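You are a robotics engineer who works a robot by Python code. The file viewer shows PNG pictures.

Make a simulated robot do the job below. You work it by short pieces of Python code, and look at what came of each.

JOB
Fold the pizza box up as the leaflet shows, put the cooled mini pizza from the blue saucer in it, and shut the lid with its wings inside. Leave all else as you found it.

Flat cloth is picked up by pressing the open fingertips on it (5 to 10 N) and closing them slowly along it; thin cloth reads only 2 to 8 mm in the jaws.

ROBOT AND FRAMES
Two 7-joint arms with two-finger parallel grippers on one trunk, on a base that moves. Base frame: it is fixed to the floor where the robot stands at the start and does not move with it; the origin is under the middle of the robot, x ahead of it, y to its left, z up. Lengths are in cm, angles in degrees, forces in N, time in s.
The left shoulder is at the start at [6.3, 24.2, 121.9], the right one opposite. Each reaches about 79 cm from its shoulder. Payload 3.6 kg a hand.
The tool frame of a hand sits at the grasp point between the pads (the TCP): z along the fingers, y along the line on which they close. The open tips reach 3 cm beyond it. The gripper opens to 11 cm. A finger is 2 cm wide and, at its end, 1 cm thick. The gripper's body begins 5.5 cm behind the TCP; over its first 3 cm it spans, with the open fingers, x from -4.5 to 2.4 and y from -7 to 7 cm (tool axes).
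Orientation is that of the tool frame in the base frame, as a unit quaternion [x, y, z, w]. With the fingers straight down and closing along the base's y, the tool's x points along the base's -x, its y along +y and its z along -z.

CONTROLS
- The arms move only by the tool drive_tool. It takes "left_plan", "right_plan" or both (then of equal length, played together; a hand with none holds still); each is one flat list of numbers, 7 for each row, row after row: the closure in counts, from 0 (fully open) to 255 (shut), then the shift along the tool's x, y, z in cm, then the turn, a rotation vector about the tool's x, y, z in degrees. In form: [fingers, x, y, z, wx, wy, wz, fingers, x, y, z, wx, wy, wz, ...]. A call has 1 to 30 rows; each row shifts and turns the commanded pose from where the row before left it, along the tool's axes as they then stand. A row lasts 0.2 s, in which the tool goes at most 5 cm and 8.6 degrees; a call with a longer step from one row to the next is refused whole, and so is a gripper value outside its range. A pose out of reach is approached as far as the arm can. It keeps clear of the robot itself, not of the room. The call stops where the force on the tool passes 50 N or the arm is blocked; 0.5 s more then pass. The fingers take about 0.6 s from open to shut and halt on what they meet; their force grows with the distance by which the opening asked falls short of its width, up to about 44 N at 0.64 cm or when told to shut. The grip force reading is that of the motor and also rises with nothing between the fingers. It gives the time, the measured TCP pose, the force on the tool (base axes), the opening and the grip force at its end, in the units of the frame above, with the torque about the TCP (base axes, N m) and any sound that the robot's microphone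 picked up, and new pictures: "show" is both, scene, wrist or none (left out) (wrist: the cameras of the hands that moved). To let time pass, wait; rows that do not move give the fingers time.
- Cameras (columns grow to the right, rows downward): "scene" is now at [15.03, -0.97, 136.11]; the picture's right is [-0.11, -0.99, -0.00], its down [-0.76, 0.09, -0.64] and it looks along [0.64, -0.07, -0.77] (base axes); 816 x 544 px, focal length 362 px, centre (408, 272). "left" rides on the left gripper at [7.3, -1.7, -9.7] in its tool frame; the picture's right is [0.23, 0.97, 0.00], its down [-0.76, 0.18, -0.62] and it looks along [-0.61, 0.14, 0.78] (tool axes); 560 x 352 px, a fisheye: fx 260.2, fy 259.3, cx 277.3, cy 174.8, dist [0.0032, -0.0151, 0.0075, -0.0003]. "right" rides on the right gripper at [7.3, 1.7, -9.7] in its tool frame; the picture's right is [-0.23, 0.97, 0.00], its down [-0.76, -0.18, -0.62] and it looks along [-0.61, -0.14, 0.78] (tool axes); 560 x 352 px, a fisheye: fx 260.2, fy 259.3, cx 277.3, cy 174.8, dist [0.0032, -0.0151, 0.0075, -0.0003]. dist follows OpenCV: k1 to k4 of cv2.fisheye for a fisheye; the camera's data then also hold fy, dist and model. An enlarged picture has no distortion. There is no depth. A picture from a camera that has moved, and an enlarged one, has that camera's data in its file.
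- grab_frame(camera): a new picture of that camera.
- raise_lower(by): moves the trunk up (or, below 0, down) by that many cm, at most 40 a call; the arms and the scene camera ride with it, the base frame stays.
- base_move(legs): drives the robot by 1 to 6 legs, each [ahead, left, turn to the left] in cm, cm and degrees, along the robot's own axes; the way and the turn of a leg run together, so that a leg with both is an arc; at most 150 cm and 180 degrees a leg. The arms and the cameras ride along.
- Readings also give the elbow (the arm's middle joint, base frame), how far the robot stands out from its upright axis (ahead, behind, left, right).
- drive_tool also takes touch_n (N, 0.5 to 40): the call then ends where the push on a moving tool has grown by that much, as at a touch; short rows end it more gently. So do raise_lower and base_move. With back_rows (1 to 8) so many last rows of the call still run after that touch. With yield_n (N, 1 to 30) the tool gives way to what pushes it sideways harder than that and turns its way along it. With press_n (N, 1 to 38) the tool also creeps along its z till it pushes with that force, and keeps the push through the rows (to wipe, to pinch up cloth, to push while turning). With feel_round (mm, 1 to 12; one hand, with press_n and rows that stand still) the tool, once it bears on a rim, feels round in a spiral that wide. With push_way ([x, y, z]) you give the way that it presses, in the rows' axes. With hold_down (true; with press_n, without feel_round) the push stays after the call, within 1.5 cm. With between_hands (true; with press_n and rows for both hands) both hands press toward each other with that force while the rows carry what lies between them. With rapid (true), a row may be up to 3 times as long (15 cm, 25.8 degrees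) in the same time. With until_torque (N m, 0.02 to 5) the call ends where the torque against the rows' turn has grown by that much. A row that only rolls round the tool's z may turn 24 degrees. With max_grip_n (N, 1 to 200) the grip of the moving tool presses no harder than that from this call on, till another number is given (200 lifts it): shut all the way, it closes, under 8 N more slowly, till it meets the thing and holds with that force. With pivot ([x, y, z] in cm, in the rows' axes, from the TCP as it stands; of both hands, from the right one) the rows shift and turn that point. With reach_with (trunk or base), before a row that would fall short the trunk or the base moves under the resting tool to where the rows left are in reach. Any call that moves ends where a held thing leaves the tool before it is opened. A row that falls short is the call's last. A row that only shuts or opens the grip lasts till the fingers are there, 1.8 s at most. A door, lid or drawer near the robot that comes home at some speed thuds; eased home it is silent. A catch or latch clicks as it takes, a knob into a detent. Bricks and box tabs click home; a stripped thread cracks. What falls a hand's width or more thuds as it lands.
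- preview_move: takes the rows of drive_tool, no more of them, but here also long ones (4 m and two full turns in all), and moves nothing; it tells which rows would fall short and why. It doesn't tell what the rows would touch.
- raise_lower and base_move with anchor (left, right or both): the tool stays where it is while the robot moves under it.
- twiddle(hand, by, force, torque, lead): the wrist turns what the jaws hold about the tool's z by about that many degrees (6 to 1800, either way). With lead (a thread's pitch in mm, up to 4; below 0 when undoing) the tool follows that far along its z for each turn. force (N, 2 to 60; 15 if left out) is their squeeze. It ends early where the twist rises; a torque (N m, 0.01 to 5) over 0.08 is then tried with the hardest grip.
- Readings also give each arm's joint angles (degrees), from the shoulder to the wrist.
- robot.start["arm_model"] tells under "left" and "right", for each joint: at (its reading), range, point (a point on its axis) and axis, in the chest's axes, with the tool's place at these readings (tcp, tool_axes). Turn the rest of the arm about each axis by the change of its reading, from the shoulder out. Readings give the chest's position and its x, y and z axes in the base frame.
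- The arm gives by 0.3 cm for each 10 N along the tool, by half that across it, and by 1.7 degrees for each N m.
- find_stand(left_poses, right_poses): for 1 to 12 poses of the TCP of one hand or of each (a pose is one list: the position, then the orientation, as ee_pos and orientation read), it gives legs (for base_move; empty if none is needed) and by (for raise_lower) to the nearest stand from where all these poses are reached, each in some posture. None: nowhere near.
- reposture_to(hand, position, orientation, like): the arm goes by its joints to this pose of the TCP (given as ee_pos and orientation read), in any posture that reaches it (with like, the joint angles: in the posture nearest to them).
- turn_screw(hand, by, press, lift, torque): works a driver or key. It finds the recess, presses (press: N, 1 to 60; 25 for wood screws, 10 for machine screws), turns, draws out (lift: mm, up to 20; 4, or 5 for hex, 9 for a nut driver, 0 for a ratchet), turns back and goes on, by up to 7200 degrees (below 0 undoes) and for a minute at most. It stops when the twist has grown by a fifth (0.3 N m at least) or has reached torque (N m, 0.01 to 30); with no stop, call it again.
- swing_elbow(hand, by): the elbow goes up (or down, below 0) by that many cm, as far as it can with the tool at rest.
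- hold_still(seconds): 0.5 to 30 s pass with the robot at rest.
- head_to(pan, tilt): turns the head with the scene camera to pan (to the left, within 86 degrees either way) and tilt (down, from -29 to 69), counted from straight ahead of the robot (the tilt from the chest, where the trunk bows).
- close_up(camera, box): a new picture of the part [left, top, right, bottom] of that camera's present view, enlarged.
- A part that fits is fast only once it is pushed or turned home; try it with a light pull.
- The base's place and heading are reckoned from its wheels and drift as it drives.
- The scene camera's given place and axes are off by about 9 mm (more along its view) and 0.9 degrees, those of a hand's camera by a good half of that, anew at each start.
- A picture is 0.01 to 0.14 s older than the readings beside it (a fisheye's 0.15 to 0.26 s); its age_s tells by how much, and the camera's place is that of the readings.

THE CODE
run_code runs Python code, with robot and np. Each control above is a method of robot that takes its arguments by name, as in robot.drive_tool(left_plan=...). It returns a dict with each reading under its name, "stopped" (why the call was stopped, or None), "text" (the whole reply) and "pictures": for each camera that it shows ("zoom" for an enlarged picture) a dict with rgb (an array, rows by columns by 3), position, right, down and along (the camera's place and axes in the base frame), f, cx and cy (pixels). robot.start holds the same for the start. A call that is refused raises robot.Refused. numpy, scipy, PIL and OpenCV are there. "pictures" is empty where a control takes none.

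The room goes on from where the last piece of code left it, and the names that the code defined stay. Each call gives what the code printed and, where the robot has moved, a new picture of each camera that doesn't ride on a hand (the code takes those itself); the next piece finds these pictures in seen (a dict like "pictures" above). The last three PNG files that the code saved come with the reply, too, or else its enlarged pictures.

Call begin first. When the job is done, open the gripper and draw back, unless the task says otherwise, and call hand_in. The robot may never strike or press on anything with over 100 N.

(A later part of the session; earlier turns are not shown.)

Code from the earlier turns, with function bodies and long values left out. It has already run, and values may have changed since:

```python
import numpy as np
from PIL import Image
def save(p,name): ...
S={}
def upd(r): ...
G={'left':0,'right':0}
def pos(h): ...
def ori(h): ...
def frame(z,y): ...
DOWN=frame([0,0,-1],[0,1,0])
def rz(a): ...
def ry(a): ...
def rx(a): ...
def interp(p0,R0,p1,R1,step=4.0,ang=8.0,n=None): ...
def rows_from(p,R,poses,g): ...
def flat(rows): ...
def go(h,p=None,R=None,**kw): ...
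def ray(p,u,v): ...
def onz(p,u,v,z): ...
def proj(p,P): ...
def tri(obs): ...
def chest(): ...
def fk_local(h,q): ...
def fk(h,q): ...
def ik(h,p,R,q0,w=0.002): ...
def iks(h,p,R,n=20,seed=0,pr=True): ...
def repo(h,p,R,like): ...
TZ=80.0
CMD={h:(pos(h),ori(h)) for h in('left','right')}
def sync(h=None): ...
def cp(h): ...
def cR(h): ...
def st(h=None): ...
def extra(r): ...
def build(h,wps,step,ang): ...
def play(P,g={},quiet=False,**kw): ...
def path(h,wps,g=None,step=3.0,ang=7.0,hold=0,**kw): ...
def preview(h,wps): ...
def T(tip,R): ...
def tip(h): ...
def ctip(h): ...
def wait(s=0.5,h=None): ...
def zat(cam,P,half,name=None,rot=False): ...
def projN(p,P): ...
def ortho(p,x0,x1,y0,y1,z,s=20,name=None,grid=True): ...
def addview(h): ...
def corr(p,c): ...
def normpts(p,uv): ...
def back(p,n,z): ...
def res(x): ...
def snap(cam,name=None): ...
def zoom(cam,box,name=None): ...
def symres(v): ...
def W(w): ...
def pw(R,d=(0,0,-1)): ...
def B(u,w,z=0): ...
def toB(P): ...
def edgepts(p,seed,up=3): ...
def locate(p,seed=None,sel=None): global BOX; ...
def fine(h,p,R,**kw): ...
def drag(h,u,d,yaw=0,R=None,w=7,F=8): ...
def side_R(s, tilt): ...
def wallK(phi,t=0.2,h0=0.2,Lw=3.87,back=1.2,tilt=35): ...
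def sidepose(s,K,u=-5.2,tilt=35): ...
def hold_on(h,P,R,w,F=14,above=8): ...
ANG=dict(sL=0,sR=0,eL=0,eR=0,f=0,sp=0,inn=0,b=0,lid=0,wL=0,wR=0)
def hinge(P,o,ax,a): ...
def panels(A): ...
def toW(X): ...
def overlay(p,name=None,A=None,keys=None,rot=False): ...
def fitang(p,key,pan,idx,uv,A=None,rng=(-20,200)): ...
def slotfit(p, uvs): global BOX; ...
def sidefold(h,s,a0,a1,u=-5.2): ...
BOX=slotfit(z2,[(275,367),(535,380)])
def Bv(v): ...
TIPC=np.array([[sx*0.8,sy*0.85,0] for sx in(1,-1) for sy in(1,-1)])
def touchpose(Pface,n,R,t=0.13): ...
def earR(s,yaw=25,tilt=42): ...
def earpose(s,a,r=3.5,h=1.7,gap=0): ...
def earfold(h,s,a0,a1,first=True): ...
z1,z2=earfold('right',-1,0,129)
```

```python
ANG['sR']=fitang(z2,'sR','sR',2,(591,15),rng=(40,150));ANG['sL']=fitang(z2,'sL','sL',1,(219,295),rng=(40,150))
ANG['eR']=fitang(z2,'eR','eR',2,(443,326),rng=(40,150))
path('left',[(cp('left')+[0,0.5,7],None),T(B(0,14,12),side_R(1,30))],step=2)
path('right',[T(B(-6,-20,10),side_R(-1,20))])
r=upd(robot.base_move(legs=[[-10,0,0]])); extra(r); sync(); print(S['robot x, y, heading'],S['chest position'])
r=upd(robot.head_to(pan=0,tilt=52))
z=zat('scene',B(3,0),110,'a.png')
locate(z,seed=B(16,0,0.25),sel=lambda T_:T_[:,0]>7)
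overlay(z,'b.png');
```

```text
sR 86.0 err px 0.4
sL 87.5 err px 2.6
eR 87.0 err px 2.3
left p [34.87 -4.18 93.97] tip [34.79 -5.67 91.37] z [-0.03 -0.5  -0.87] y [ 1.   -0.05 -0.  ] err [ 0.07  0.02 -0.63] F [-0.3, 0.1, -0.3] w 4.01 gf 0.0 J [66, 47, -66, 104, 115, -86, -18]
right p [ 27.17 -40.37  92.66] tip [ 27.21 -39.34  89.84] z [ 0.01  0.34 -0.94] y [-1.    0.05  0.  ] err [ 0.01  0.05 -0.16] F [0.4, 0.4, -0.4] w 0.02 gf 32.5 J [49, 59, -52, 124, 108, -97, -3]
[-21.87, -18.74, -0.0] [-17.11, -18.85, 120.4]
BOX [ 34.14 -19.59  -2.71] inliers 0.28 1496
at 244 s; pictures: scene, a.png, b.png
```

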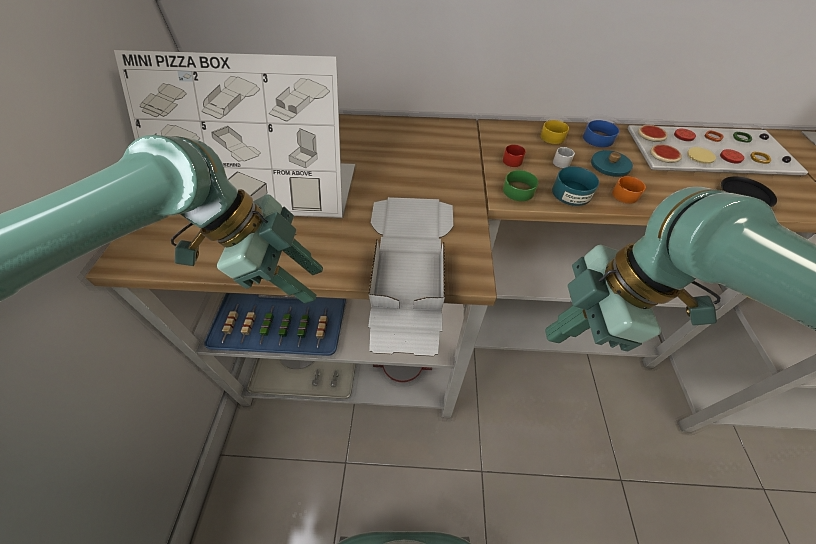

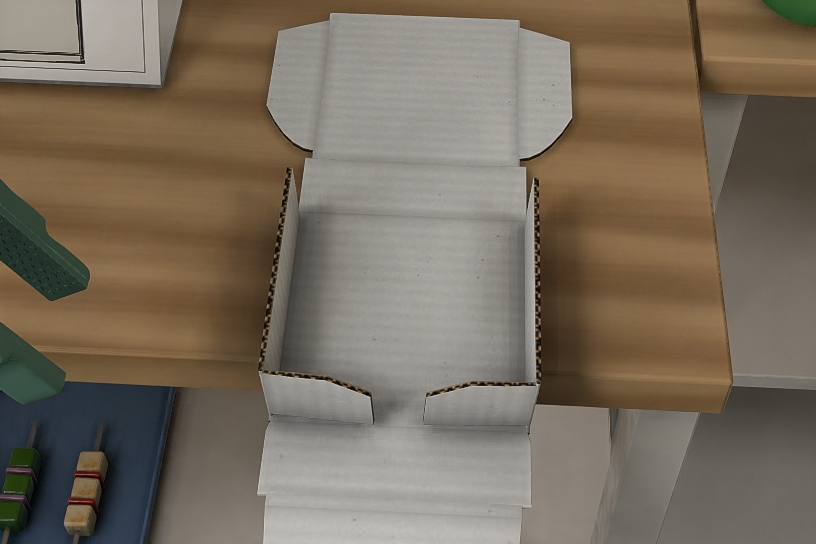

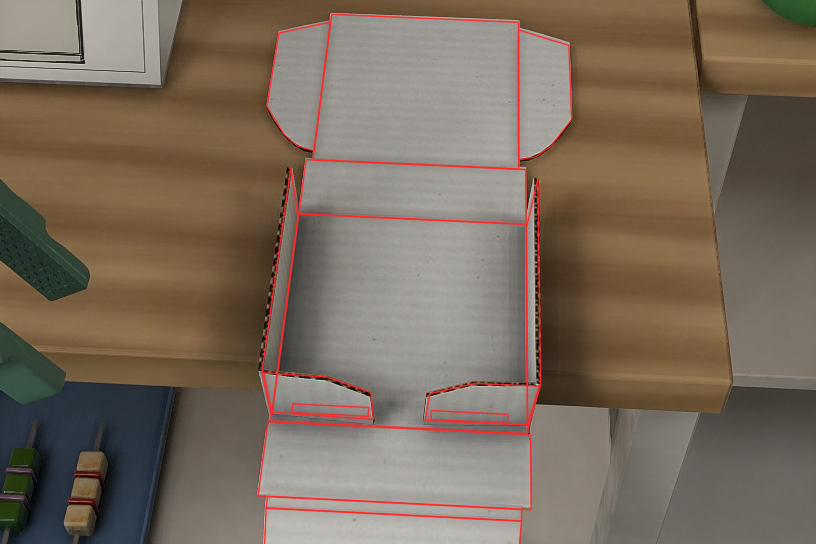

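```python
hold_on('left',B(2.9,1.2,0),side_R(1,33),3.0,F=17,above=9)
def frontR(t): return rz(BOX[2])*ry(-t)*rz(90)*DOWN
FW=-0.8
def fpose(Ai,d,t,w=None):
    c=np.array(Ai)-d/2*np.array([np.cos(np.radians(t)),np.sin(np.radians(t))])
    return T(B(c[0],FW if w is None else w,c[1]),frontR(t))
def Kpose(K,d,t): return fpose(np.array(K)-0.85*np.array([np.cos(np.radians(t)),np.sin(np.radians(t))]),d,t)
def circ(al,rho=7.1): return np.array([-6.6-rho*np.cos(np.radians(al)),0.13+rho*np.sin(np.radians(al))])
def Aon(psi,r=2.7):
    a=np.radians(psi);return np.array([-6.05,4.13])+r*np.array([np.sin(a),np.cos(a)])+0.13*np.array([-np.cos(a),np.sin(a)])
wp=[Kpose([-19,3],4,45),Kpose([-17,-1.5],4,45),Kpose(circ(-10),4,45),Kpose(circ(50),4,45),Kpose(circ(100),4,45),fpose(Aon(90),4,30),fpose(Aon(140),2.6,13),fpose(Aon(180),0.8,0)]
for P,R in wp:
    q,e=ik('right',P,R,np.array(S['right_joint angles']));print(q.round(),round(e,2),fk('right',q)[2][[3,5]].round().tolist())
preview('right',wp)
```

```text
>> stopped in row 4 (left hand): the force on the tool changed by as much as was asked; the commanded pose now lies on the row's line, as far along as the tool got
left p [ 37.28 -16.91  83.36] tip [ 37.22 -18.56  80.86] z [-0.02 -0.55 -0.83] y [ 1.   -0.05  0.01] err [0. 0. 0.] F [-0.7, 1.3, 17.9] w 2.99 gf 0.2 J [67, 6, -63, 42, 108, -79, -48]
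[  33.   13.  -87.  117.   28. -131.   42.] 0.0 [[-2.0, -47.0, 92.0], [-2.0, -19.0, 97.0]]
[  35.   14.  -90.  108.   22. -118.   40.] 0.0 [[-1.0, -48.0, 93.0], [-0.0, -19.0, 92.0]]
[  39.   14.  -88.  105.   24. -113.   37.] 0.0 [[1.0, -48.0, 94.0], [3.0, -19.0, 92.0]]
[  43.   14.  -81.  113.   36. -124.   35.] 0.0 [[3.0, -48.0, 95.0], [5.0, -19.0, 99.0]]
[  50.   14.  -79.  106.   39. -116.   29.] 0.0 [[6.0, -48.0, 98.0], [11.0, -19.0, 101.0]]
[  57.   12.  -75.   96.   57. -110.   22.] 0.0 [[9.0, -47.0, 100.0], [18.0, -20.0, 102.0]]
[  62.   10.  -73.   84.   77. -110.   15.] 0.0 [[10.0, -46.0, 103.0], [24.0, -20.0, 103.0]]
[  65.    7.  -73.   73.   92. -112.   10.] 0.0 [[12.0, -44.0, 104.0], [28.0, -20.0, 103.0]]
right hand would fall short: row 1, 2 (row 1: the arm would meet the robot's body; short by 4.8 cm and 10.0 degrees; another posture of the arm reaches the last pose; with reach_with the robot looks for a place from which the rows are in reach)
at 250 s; pictures: scene
```

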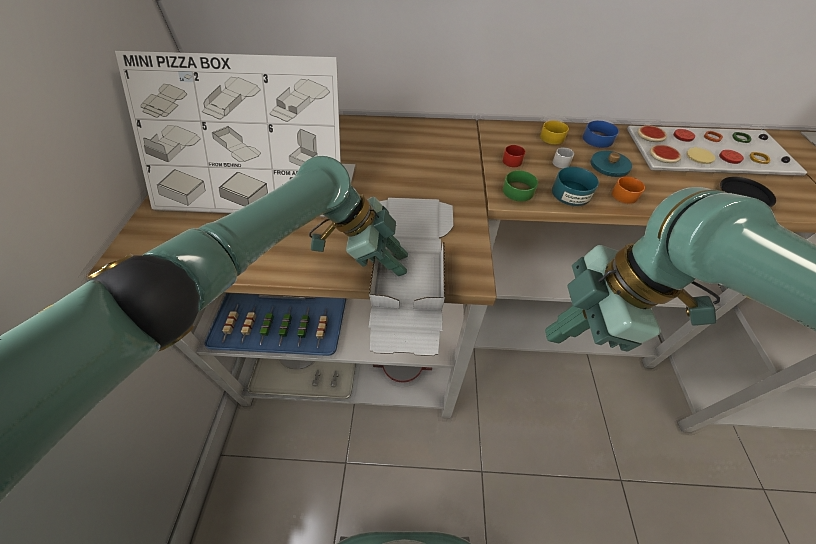

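```python
wp=[Kpose([-16.5,5],3,33),Kpose([-15.5,-1.6],3,35),Kpose(circ(-11),3,36),Kpose(circ(20),3,40),Kpose(circ(50),3,42),Kpose(circ(100),3,40),fpose(Aon(90),4,30),fpose(Aon(140),2.6,13),fpose(Aon(180),0.8,0)]
preview('right',wp)
```

```text
every row is in reach
at 250 s; pictures: scene
```

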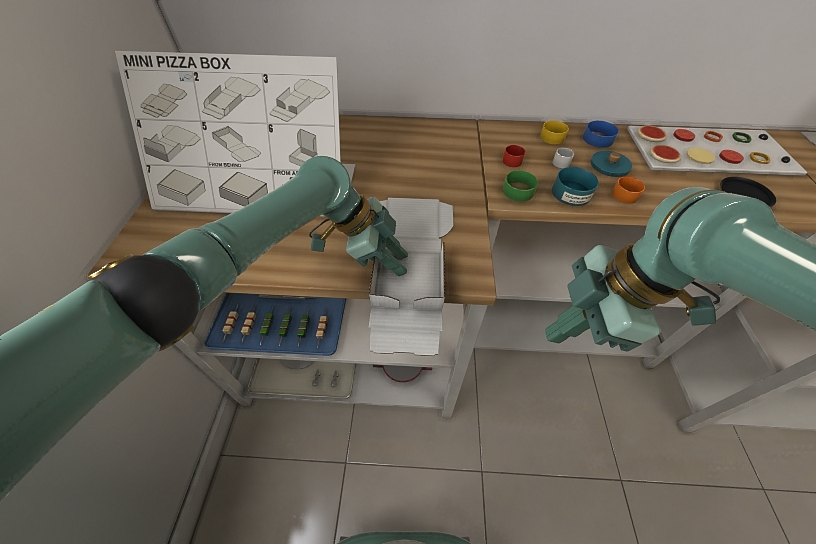

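```python
path('right',[Kpose([-16.5,6],3,33)],g=W(3),hold=1)
fine('right',*Kpose([-15.9,-1.7],3,35),step=1.5)
go('right',*Kpose([-14.0,-1.7],3,36),step=0.6,hold=1)
def Kend(al): return circ(al,8.17)+[0.76,-1.05]
play({'right':[Kpose(Kend(a),3,36+a/8) for a in np.arange(0,33,3)]+[Kpose(Kend(32),3,40)]*3})
z=zat('scene',B(-5,0,2),80,'a.png')
p=snap('right'); Image.fromarray(np.ascontiguousarray(p['rgb'][::-1,::-1])).save('b.png')
```

```text
right p [ 13.99 -19.46  87.23] tip [ 15.63 -19.53  84.72] z [ 0.55 -0.02 -0.84] y [-0.84  0.04 -0.55] err [-0.03 -0.02 -0.01] F [-1.0, -0.4, -0.1] w 2.98 gf 0.0 J [50, 13, -85, 120, 65, -140, 54]
right p [ 14.59 -19.4   79.46] tip [ 16.31 -19.49  77.  ] z [ 0.57 -0.03 -0.82] y [-0.82  0.04 -0.57] err [0.01 0.07 0.05] F [-0.2, 0.4, -1.7] w 2.98 gf 0.1 J [51, 14, -96, 109, 47, -118, 48]
right p [ 16.48 -19.55  79.39] tip [ 18.24 -19.64  76.96] z [ 0.59 -0.03 -0.81] y [-0.81  0.04 -0.59] err [0.02 0.01 0.04] F [-4.0, 0.5, -0.4] w 2.97 gf 0.0 J [52, 14, -96, 107, 45, -115, 46]
right p [ 17.79 -19.57  84.23] tip [ 19.72 -19.67  81.93] z [ 0.64 -0.03 -0.77] y [-0.76  0.04 -0.64] err [0.16 0.04 0.03] F [0.4, 0.9, -2.6] w 2.99 gf 0.0 J [54, 14, -92, 112, 49, -124, 48]
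at 259 s; pictures: scene, a.png, b.png
```

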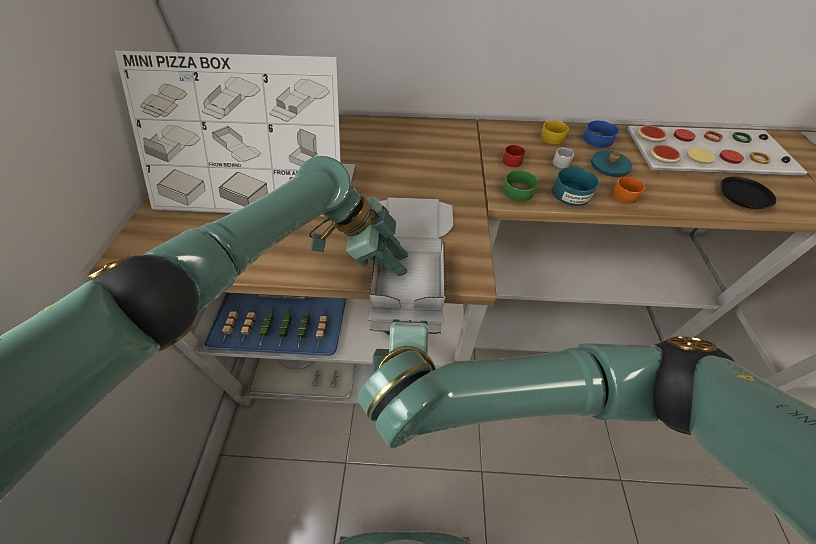

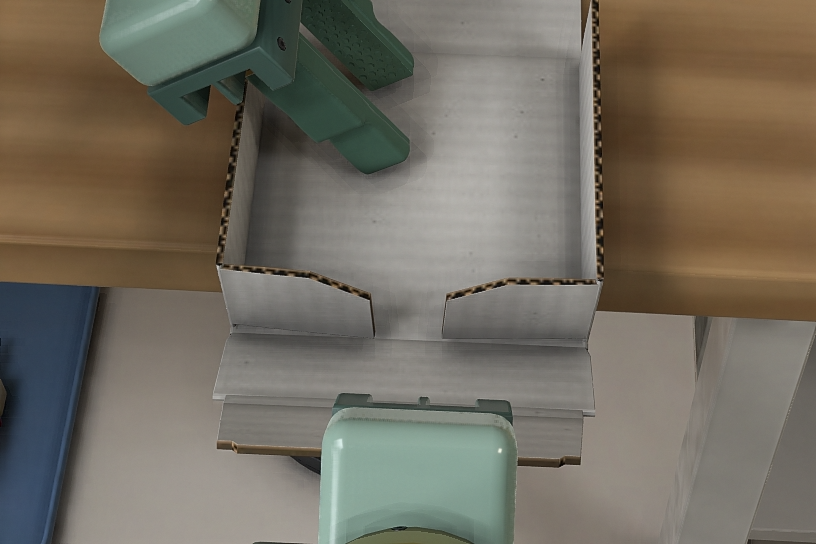

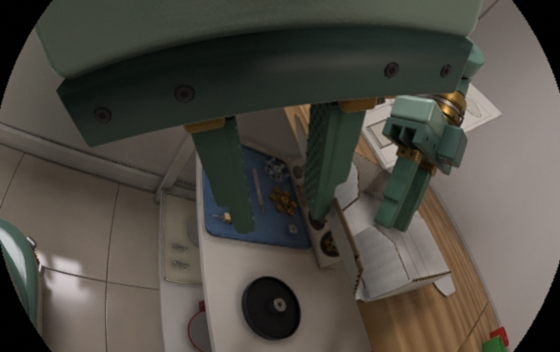

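```python
ANG['f']=fitang(z,'f','f',3,(595,413),rng=(0,120))
play({'right':[Kpose(circ(a,6.95),3,40) for a in np.arange(30,81,4)]+[Kpose(circ(80,6.95),3,40)]*3})
z=zat('scene',B(-5,0,2),80,'a.png')
p=snap('right'); Image.fromarray(np.ascontiguousarray(p['rgb'][::-1,::-1])).save('b.png')
zl=zat('left',B(-7,0,3),90,'c.png',True)
```

```text
f 29.0 err px 3.2
right p [ 22.66 -19.86  87.84] tip [ 24.59 -19.95  85.54] z [ 0.64 -0.03 -0.77] y [-0.76  0.04 -0.64] err [ 0.08 -0.01  0.08] F [-0.3, -0.4, -1.3] w 2.98 gf 0.0 J [60, 15, -87, 110, 54, -120, 42]
at 263 s; pictures: scene, a.png, b.png, c.png
```

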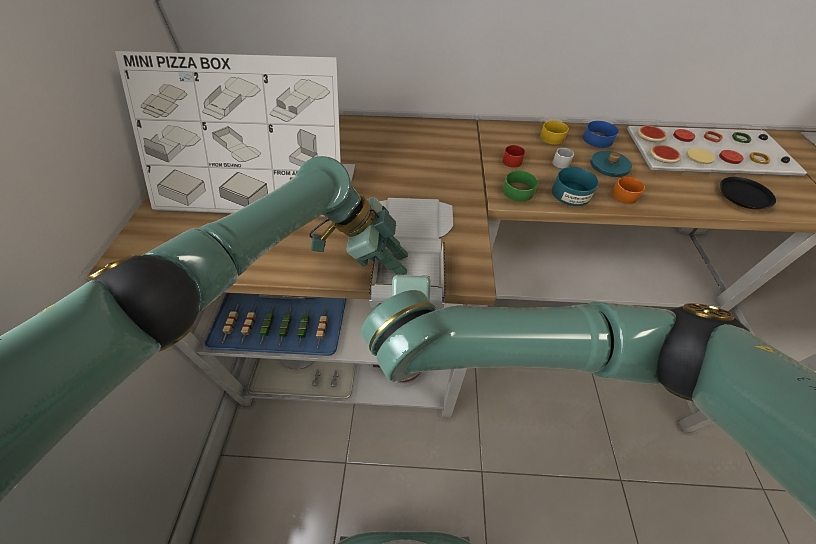

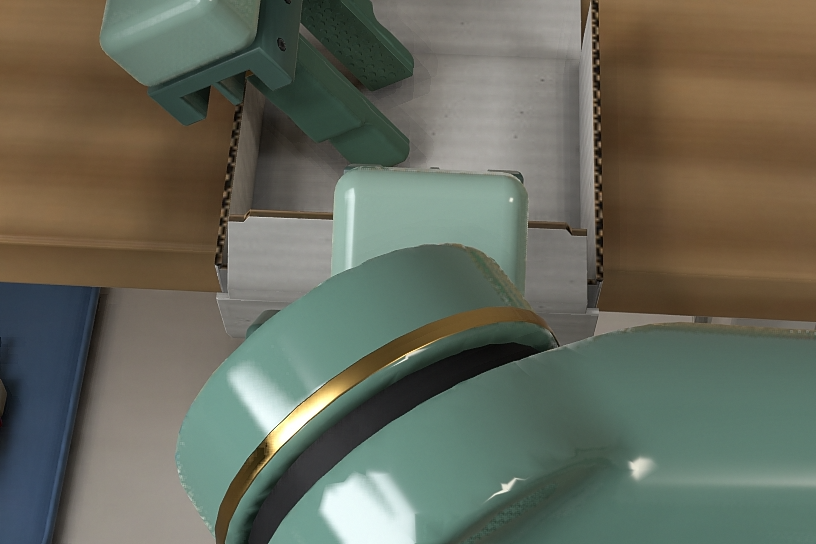

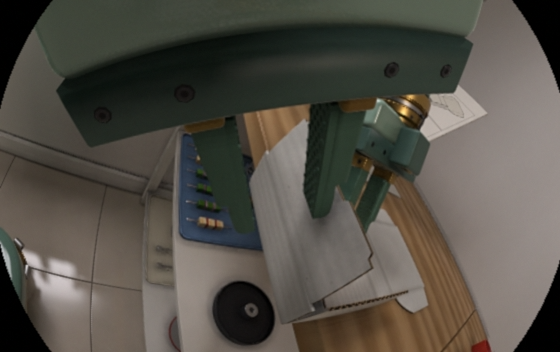

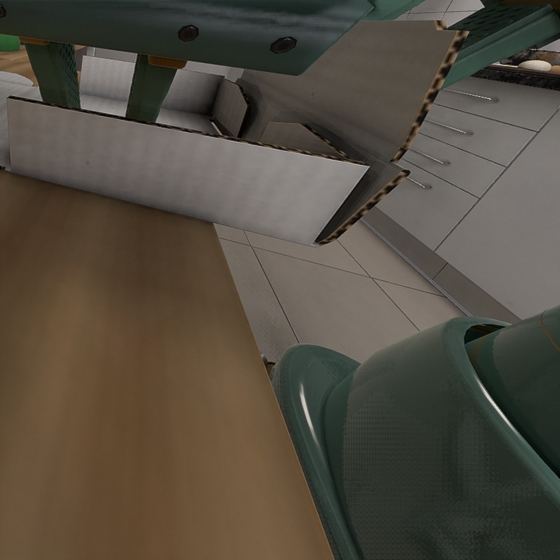

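```python
play({'right':[Kpose(circ(80,6.95),4.2,40)]*3},g={'right':W(4.2)},quiet=True)
Ks=[circ(a,6.95) for a in(84,88,92,96,100)]+[np.array([-6.3,4.15])+2.95*np.array([np.sin(np.radians(a)),np.cos(np.radians(a))]) for a in(26,33,40,47)]
play({'right':[Kpose(K,4.2,40) for K in Ks]+[Kpose(Ks[-1],4.2,40)]*3})
def look3():
    z=zat('scene',B(-4,0,2),70,'a.png')
    zr=zat('right',B(-5,-2,2.5),110,'b.png',True)
    zl=zat('left',B(-6,0,3),80,'c.png',True)
    return z,zr,zl
z,zr,zl=look3(); st('left')
```

```text
right p [ 25.69 -20.06  86.8 ] tip [ 27.62 -20.15  84.51] z [ 0.64 -0.03 -0.76] y [-0.76  0.04 -0.64] err [-0.09 -0.06  0.24] F [-4.5, -1.0, 0.9] w 4.14 gf 0.0 J [62, 15, -87, 104, 51, -111, 36]
left p [ 37.32 -16.92  83.36] tip [ 37.26 -18.58  80.86] z [-0.02 -0.55 -0.83] y [ 1.   -0.04  0.  ] err [ 0.04 -0.01  0.  ] F [0.8, -0.2, 16.3] w 2.99 gf 0.3 J [67, 6, -63, 42, 108, -79, -48]
at 266 s; pictures: scene, a.png, b.png, c.png
```

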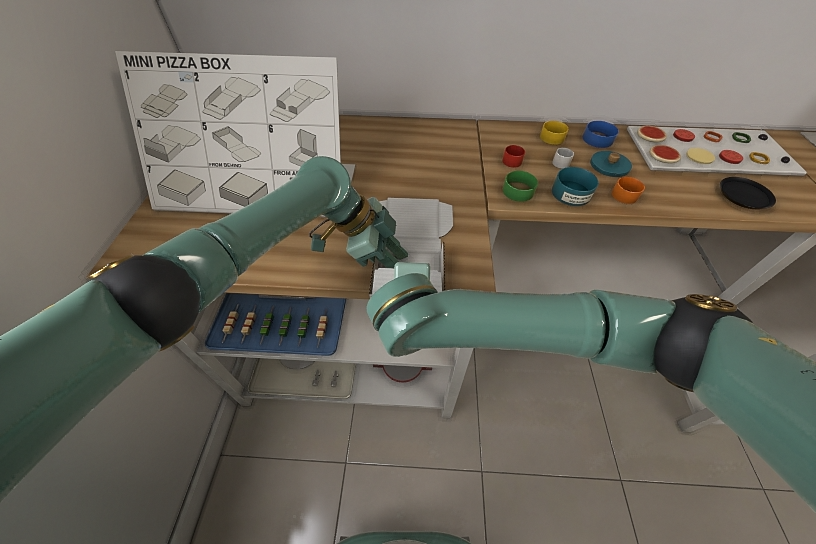

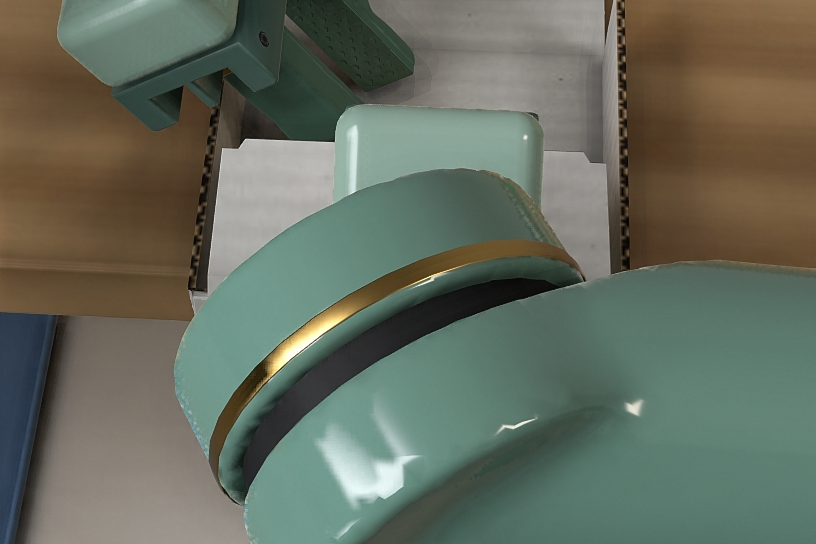

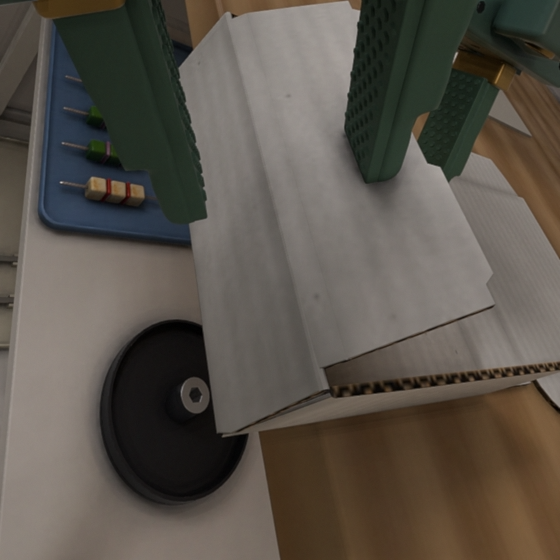

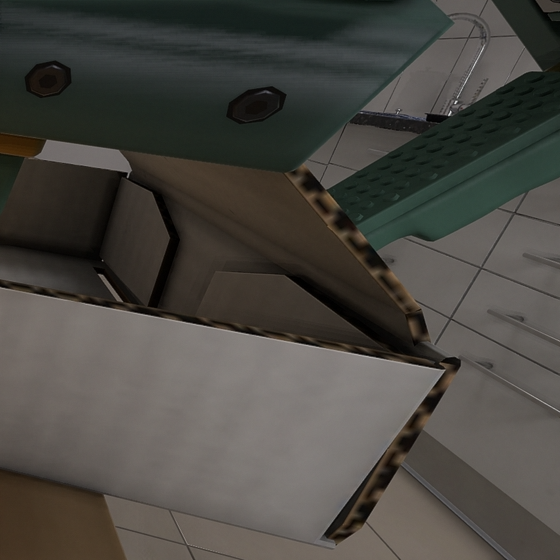

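```python
seq=[(55,2.25,39),(62,2.35,37),(69,2.45,35),(76,2.55,33),(83,2.65,31),(90,2.7,30),(97,2.7,28),(104,2.7,26)]
for a,r_,t in seq: print(a,Aon(a,r_).round(2),(Aon(a,r_)-4.2*np.array([np.cos(np.radians(t)),np.sin(np.radians(t))])).round(2))
play({'right':[fpose(Aon(a,r_),4.2,t) for a,r_,t in seq]+[fpose(Aon(104),4.2,26)]*3})
z,zr,zl=look3(); st('left')
```

```text
55 [-4.28  5.53] [-7.55  2.88]
62 [-4.04  5.35] [-7.39  2.82]
69 [-3.81  5.13] [-7.25  2.72]
76 [-3.61  4.87] [-7.13  2.59]
83 [-3.44  4.58] [-7.04  2.42]
90 [-3.35  4.26] [-6.99  2.16]
97 [-3.35  3.93] [-7.06  1.96]
104 [-3.4  3.6] [-7.17  1.76]
right p [ 27.57 -20.2   85.57] tip [ 28.89 -20.28  82.88] z [ 0.44 -0.03 -0.9 ] y [-0.9   0.04 -0.44] err [ 0.06 -0.12  0.19] F [1.4, 0.0, 2.7] w 4.21 gf 0.6 J [64, 13, -82, 94, 65, -106, 24]
left p [ 37.33 -16.92  83.36] tip [ 37.27 -18.58  80.86] z [-0.02 -0.55 -0.83] y [ 1.   -0.04  0.  ] err [ 0.05 -0.01  0.  ] F [0.2, 0.3, 17.3] w 2.99 gf 0.1 J [67, 6, -63, 42, 108, -79, -48]
at 268 s; pictures: scene, a.png, b.png, c.png
```

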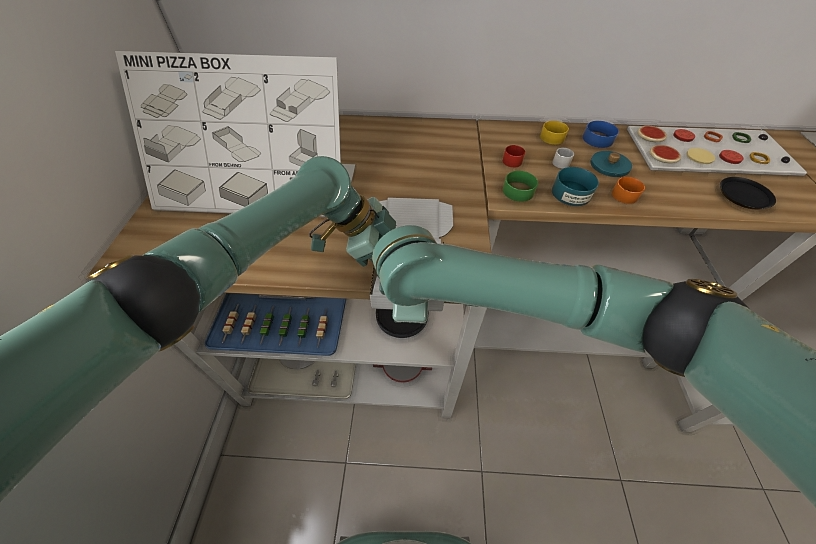

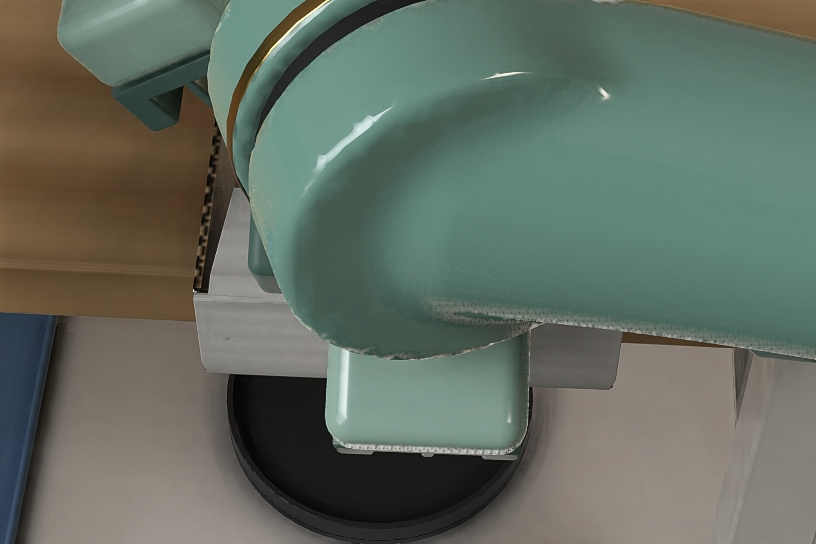

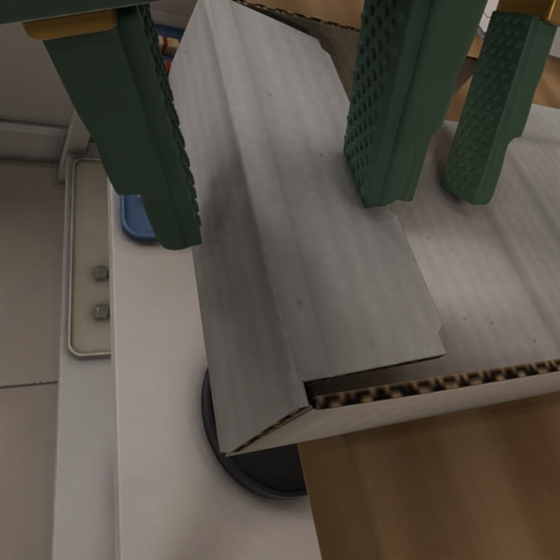

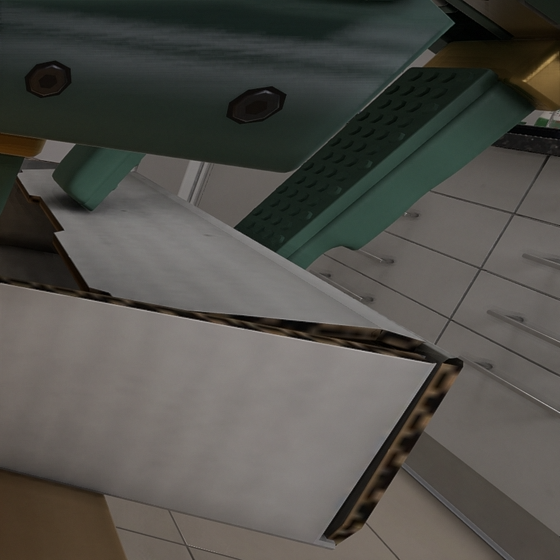

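```python
from scipy.optimize import brentq
def tl(psi): return max(0,(180-psi)*0.34)
def psi_for(d,Bu=-6.95,r=2.6): return brentq(lambda a:Aon(a,r)[0]-d*np.cos(np.radians(tl(a)))-Bu,100,185)
def closeseq(ds,r=2.6,Bu=-6.95):
    poses=[];gs=[];gprev=G['right']
    for d in ds:
        a=psi_for(d,Bu,r);P=fpose(Aon(a,r),d,tl(a));print(d,round(a),round(tl(a)),Aon(a,r).round(2))
        prev=poses[-1] if poses else CMD['right']
        mid=interp(*prev,*P,n=2)
        poses+=[mid[0],P,P];gs+=[gprev,gprev,W(d)];gprev=W(d)
    return play({'right':poses+[poses[-1]]*2},g={'right':gs+[gs[-1]]*2})
closeseq([3.8,3.4,3.0,2.6,2.2])
z,zr,zl=look3(); st('left')
```

```text
3.8 106 25 [-3.51  3.55]
3.4 121 20 [-3.76  2.9 ]
3.0 133 16 [-4.07  2.45]
2.6 144 12 [-4.41  2.11]
2.2 154 9 [-4.78  1.86]
  >> stopped in row 14 (right hand): the held thing left the tool; the commanded pose is now the measured one
right p [ 27.95 -20.15  84.97] tip [ 28.53 -20.17  82.03] z [ 0.19 -0.01 -0.98] y [-0.98  0.05 -0.19] err [0. 0. 0.] F [2.0, -0.7, 1.0] w 2.57 gf 1.2 J [66, 11, -78, 83, 82, -106, 15]
left p [ 37.32 -16.92  83.36] tip [ 37.25 -18.57  80.86] z [-0.02 -0.55 -0.83] y [ 1.   -0.04  0.  ] err [ 0.04 -0.01  0.  ] F [-0.7, -0.2, 16.9] w 2.99 gf 0.1 J [67, 6, -63, 42, 108, -79, -48]
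at 273 s; pictures: scene, a.png, b.png, c.png
```

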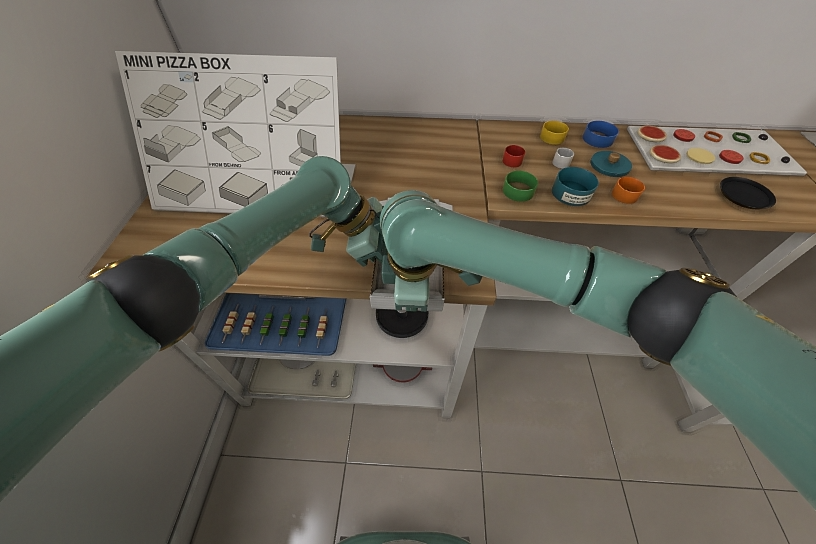

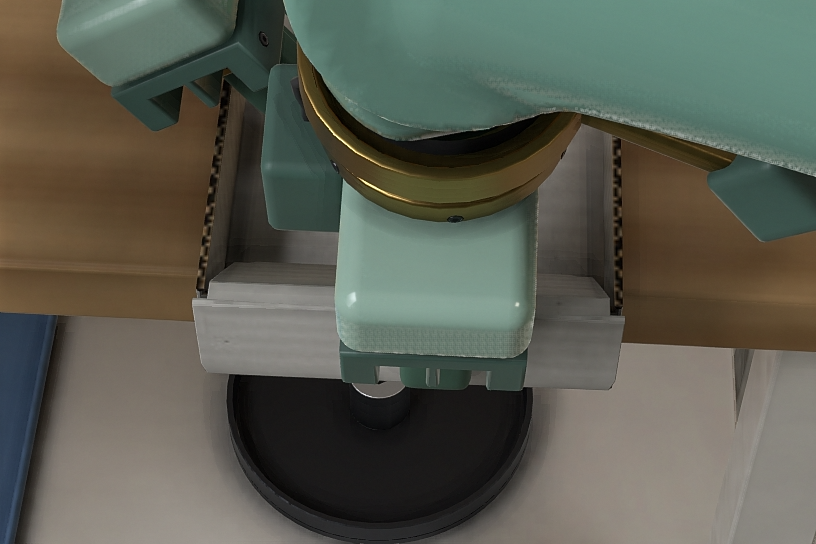

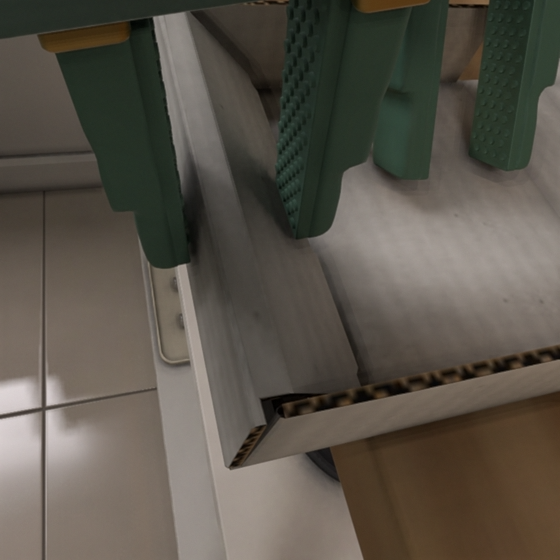

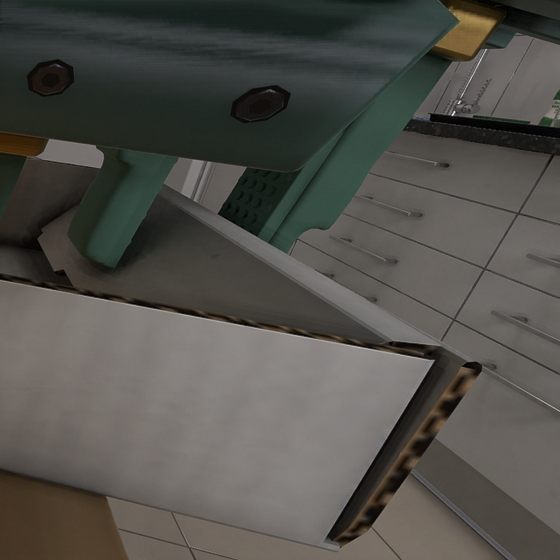

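```python
G['right']=W(2.6)
def closeseq(ds,r=2.6,Bu=-6.95):
    for d in ds:
        a=psi_for(d,Bu,r);P=fpose(Aon(a,r),d,tl(a));print(d,round(a),round(tl(a)),Aon(a,r).round(2))
        go('right',*P,step=0.25,ang=2.5,quiet=True)
        play({'right':[CMD['right']]*3},g={'right':W(d)})
closeseq([2.2,1.8,1.4],Bu=-6.85)
z,zr,zl=look3(); st('left')
```

```text
2.2 151 10 [-4.68  1.92]
right p [ 27.87 -20.18  84.63] tip [ 28.37 -20.21  81.67] z [ 0.17 -0.01 -0.99] y [-0.98  0.04 -0.17] err [ 0.04 -0.09 -0.05] F [2.4, -2.1, 3.3] w 2.24 gf 1.4 J [66, 10, -78, 82, 83, -107, 14]
1.8 161 7 [-5.06  1.72]
right p [ 27.93 -20.07  84.62] tip [ 28.28 -20.09  81.64] z [ 0.12 -0.01 -0.99] y [-0.99  0.04 -0.12] err [0.12 0.02 0.02] F [4.9, -0.7, 2.3] w 1.87 gf 4.7 J [66, 9, -77, 80, 86, -108, 13]
1.4 170 4 [-5.45  1.6 ]
right p [ 27.96 -20.13  84.88] tip [ 28.16 -20.13  81.89] z [ 0.07 -0.   -1.  ] y [-1.    0.04 -0.07] err [ 0.19 -0.04  0.33] F [5.8, 0.4, 3.8] w 1.77 gf 24.8 J [67, 9, -76, 77, 90, -108, 11]
left p [ 37.27 -16.93  83.36] tip [ 37.2  -18.59  80.86] z [-0.02 -0.55 -0.83] y [ 1.   -0.04  0.  ] err [-0.01 -0.02  0.  ] F [-3.5, 0.1, 17.3] w 2.99 gf 0.1 J [67, 6, -63, 42, 108, -79, -48]
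at 278 s; pictures: scene, a.png, b.png, c.png
```

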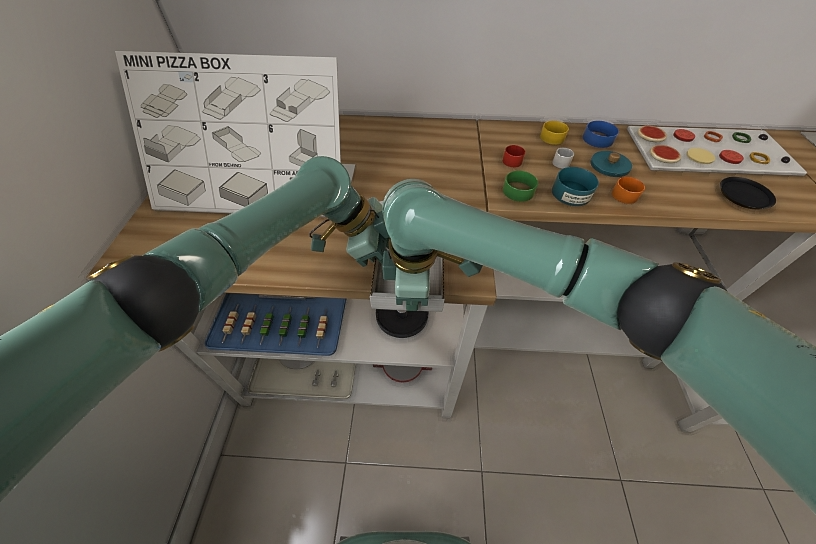

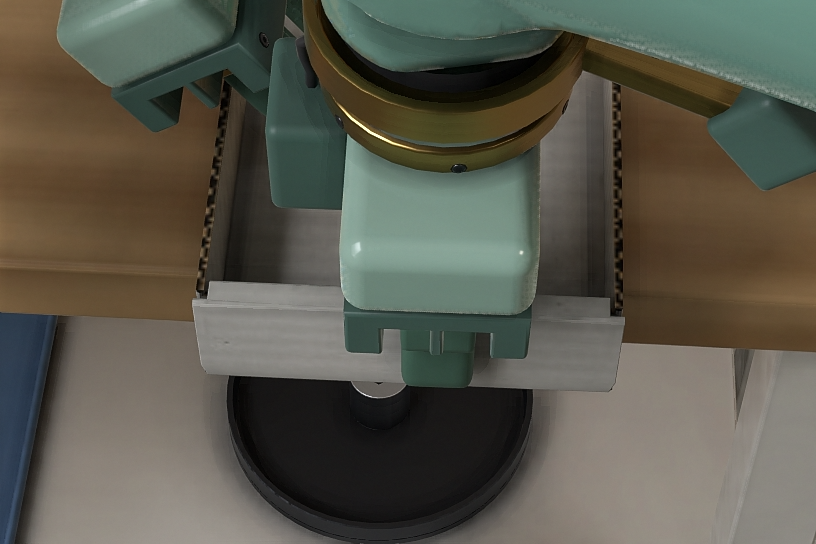

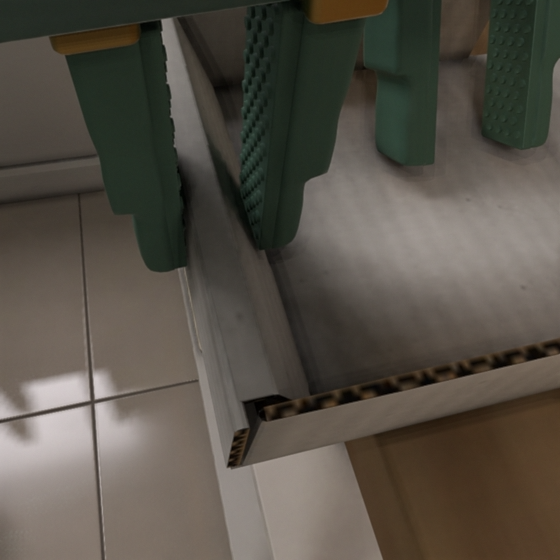

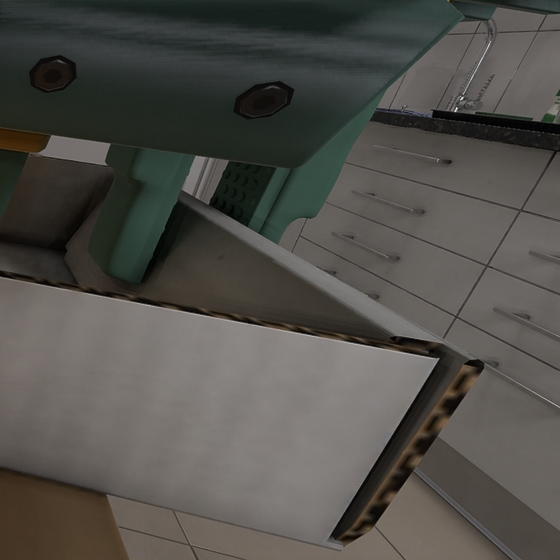

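```python
zr=zat('right',B(-5.6,-4,1.2),50,'a.png',True)
zl=zat('left',B(-5.6,-3.5,1.0),40,'b.png',True)
zl2=zat('left',B(-6.5,6,2.5),45,'c.png',True)
print(toB(zr['position']),toB(zl['position']))
```

```text
[-8.13186593 -8.28343872 13.8680359 ] [ 1.40609679 13.92385833  7.34468495]
at 278 s; pictures: a.png, b.png, c.png
```

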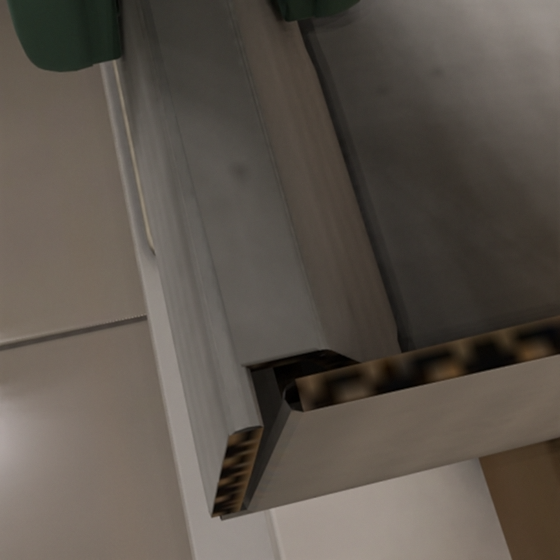

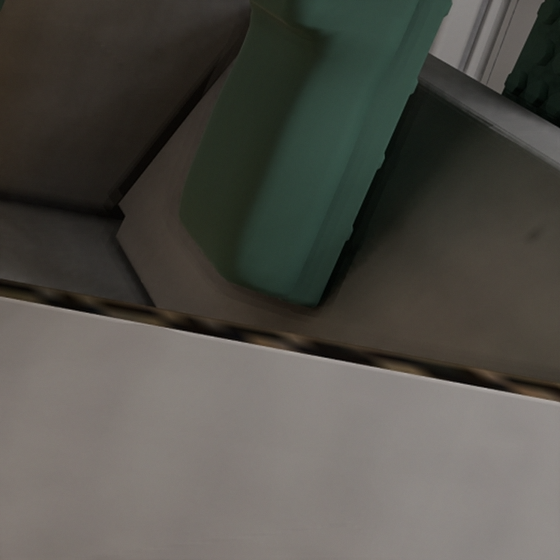

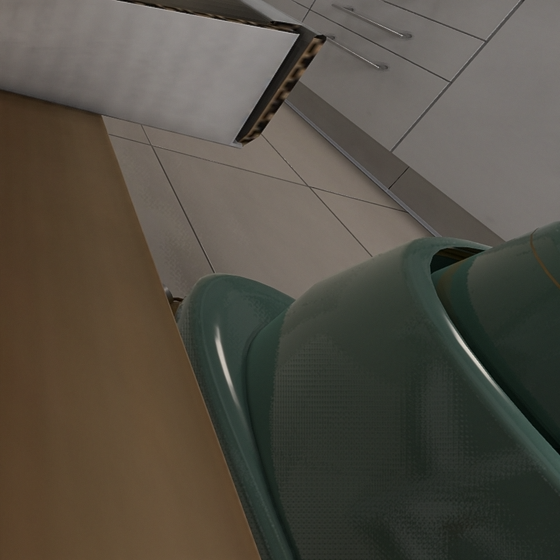

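```python
def rb(p,u,v,z,rot=True):
    if rot: u,v=p['rgb'].shape[1]-u,p['rgb'].shape[0]-v
    return toB(onz(p,u,v,TZ+z)).round(2)
def rw(p,u,v,w,rot=True):
    if rot: u,v=p['rgb'].shape[1]-u,p['rgb'].shape[0]-v
    o,d=ray(p,u,v);a=toB(o);b=toB(o+d);return (a+(b-a)*(w-a[1])/(b[1]-a[1])).round(2)
print('tab',rb(zr,388,300,0.27),rb(zr,320,80,0.27))
print('front top out/in',rw(zr,228,435,-6.24),rw(zr,260,428,-6.24),'bottom',rw(zr,212,515,-6.24),rw(zr,245,510,-6.24))
print('spine',rw(zr,246,367,-5.8),rw(zr,328,348,-5.8),'side top',rw(zr,298,380,-6.05),rw(zr,300,410,-6.3))
print('left view',rw(zl2,326,40,6.24),rw(zl2,250,145,6.24),rw(zl2,299,34,6.3),rw(zl2,236,143,6.23))
print(toB(tip('right')))
```

```text
tab [-4.27 -4.48  0.27] [-4.26 -1.76  0.27]
front top out/in [-6.83 -6.24  4.09] [-6.59 -6.24  4.08] bottom [-6.73 -6.24  1.09] [-6.41 -6.24  0.94]
spine [-6.58 -5.8   4.06] [-5.93 -5.8   4.08] side top [-6.28 -6.05  4.4 ] [-6.37 -6.3   4.63]
left view [-6.87  6.24  4.02] [-6.69  6.24  0.42] [-6.24  6.3   4.07] [-6.37  6.23  0.37]
[-5.94615121 -0.82466861  1.88691257]
at 278 s; pictures: none, as the robot has not moved
```

```python
play({'right':[CMD['right']]*3},g={'right':W(2.6)})
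fine('right',*fpose([-4.3,1.45],2.6,5),step=0.2)
go('right',*fpose([-4.65,1.25],2.2,3),step=0.2,quiet=True)
play({'right':[CMD['right']]*3},g={'right':W(2.2)})
go('right',*fpose([-5.0,1.25],1.85,2),step=0.2,quiet=True)
play({'right':[CMD['right']]*4},g={'right':W(1.8)})
zr=zat('right',B(-5.6,-3,1.2),70,'a.png',True)
print(toB(tip('right')))
```

```text
right p [ 28.1  -20.13  84.87] tip [ 28.3  -20.13  81.88] z [ 0.07 -0.   -1.  ] y [-1.    0.04 -0.07] err [ 0.33 -0.04  0.32] F [1.9, -0.6, 1.1] w 2.61 gf 1.4 J [67, 9, -76, 77, 90, -108, 11]
right p [ 27.99 -20.11  84.12] tip [ 28.22 -20.14  81.13] z [ 0.08 -0.01 -1.  ] y [-1.    0.04 -0.08] err [-0.26  0.   -0.21] F [1.7, 0.5, 2.8] w 2.61 gf 0.6 J [66, 8, -76, 76, 88, -107, 11]
right p [ 28.15 -19.94  84.03] tip [ 28.31 -19.96  81.03] z [ 0.05 -0.01 -1.  ] y [-1.    0.05 -0.05] err [-0.06  0.17 -0.16] F [7.3, -0.3, 4.6] w 2.3 gf 3.6 J [66, 8, -76, 75, 89, -108, 10]
right p [ 28.19 -20.05  84.14] tip [ 28.31 -20.07  81.14] z [ 0.04 -0.01 -1.  ] y [-1.    0.05 -0.04] err [ 0.11  0.06 -0.08] F [8.7, 0.9, 5.7] w 1.9 gf 9.1 J [66, 8, -76, 74, 90, -108, 10]
[-5.80035297 -0.74900398  1.14255173]
at 284 s; pictures: scene, a.png
```

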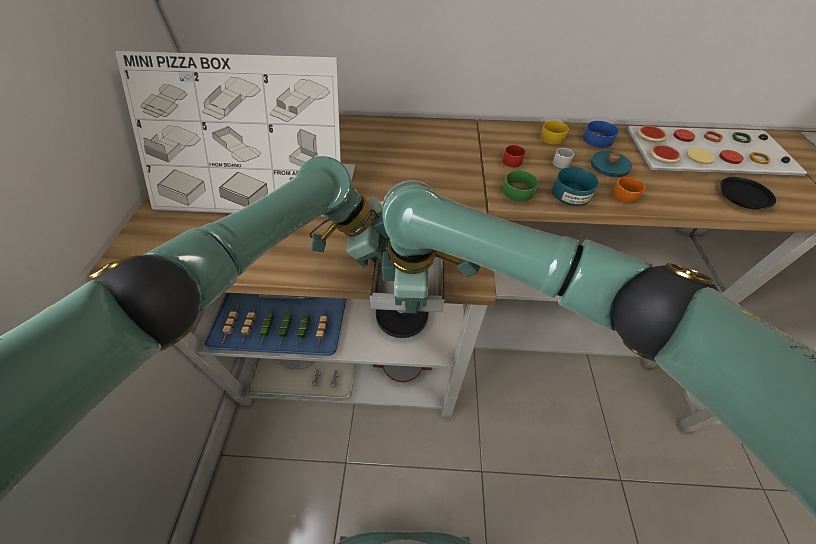

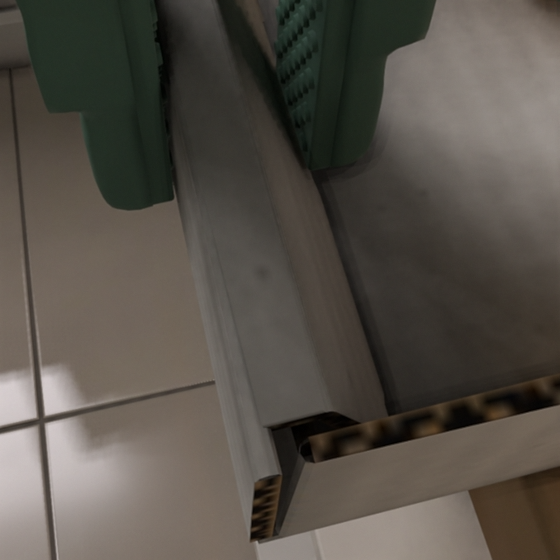

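```python
for d,du in((1.45,-0.05),(1.1,-0.12)):
    t=toB(ctip('right'))
    go('right',*T(B(t[0]+du,t[1],t[2]+0.08),frontR(1)),quiet=True)
    play({'right':[CMD['right']]*4},g={'right':W(d)}); print(toB(tip('right')))
zr=zat('right',B(-5.6,-3,1.2),70,'a.png',True)
zl2=zat('left',B(-6.0,3,2.5),70,'c.png',True); st('left')
```

```text
right p [ 28.04 -20.02  84.07] tip [ 28.1  -20.03  81.07] z [ 0.02 -0.   -1.  ] y [-1.    0.05 -0.02] err [-0.04  0.09 -0.23] F [3.9, -0.3, 6.5] w 1.57 gf 7.5 J [67, 7, -76, 73, 92, -109, 10]
[-6.0152984  -0.7232325   1.07060064]
  >> stopped in row 2 (right hand): the held thing left the tool; the commanded pose is now the measured one
right p [ 27.7  -20.02  84.21] tip [ 27.75 -20.03  81.21] z [ 0.02 -0.   -1.  ] y [-1.    0.05 -0.02] err [0. 0. 0.] F [-0.1, 0.5, -0.6] w 1.4 gf 0.0 J [67, 8, -76, 74, 92, -109, 10]
[-6.36344637 -0.7395295   1.21044384]
left p [ 37.23 -17.03  83.37] tip [ 37.16 -18.69  80.87] z [-0.02 -0.55 -0.83] y [ 1.   -0.05  0.  ] err [-0.05 -0.12  0.01] F [-3.6, 0.6, 18.1] w 2.99 gf 0.0 J [67, 6, -63, 41, 108, -79, -48]
at 288 s; pictures: scene, a.png, c.png
```

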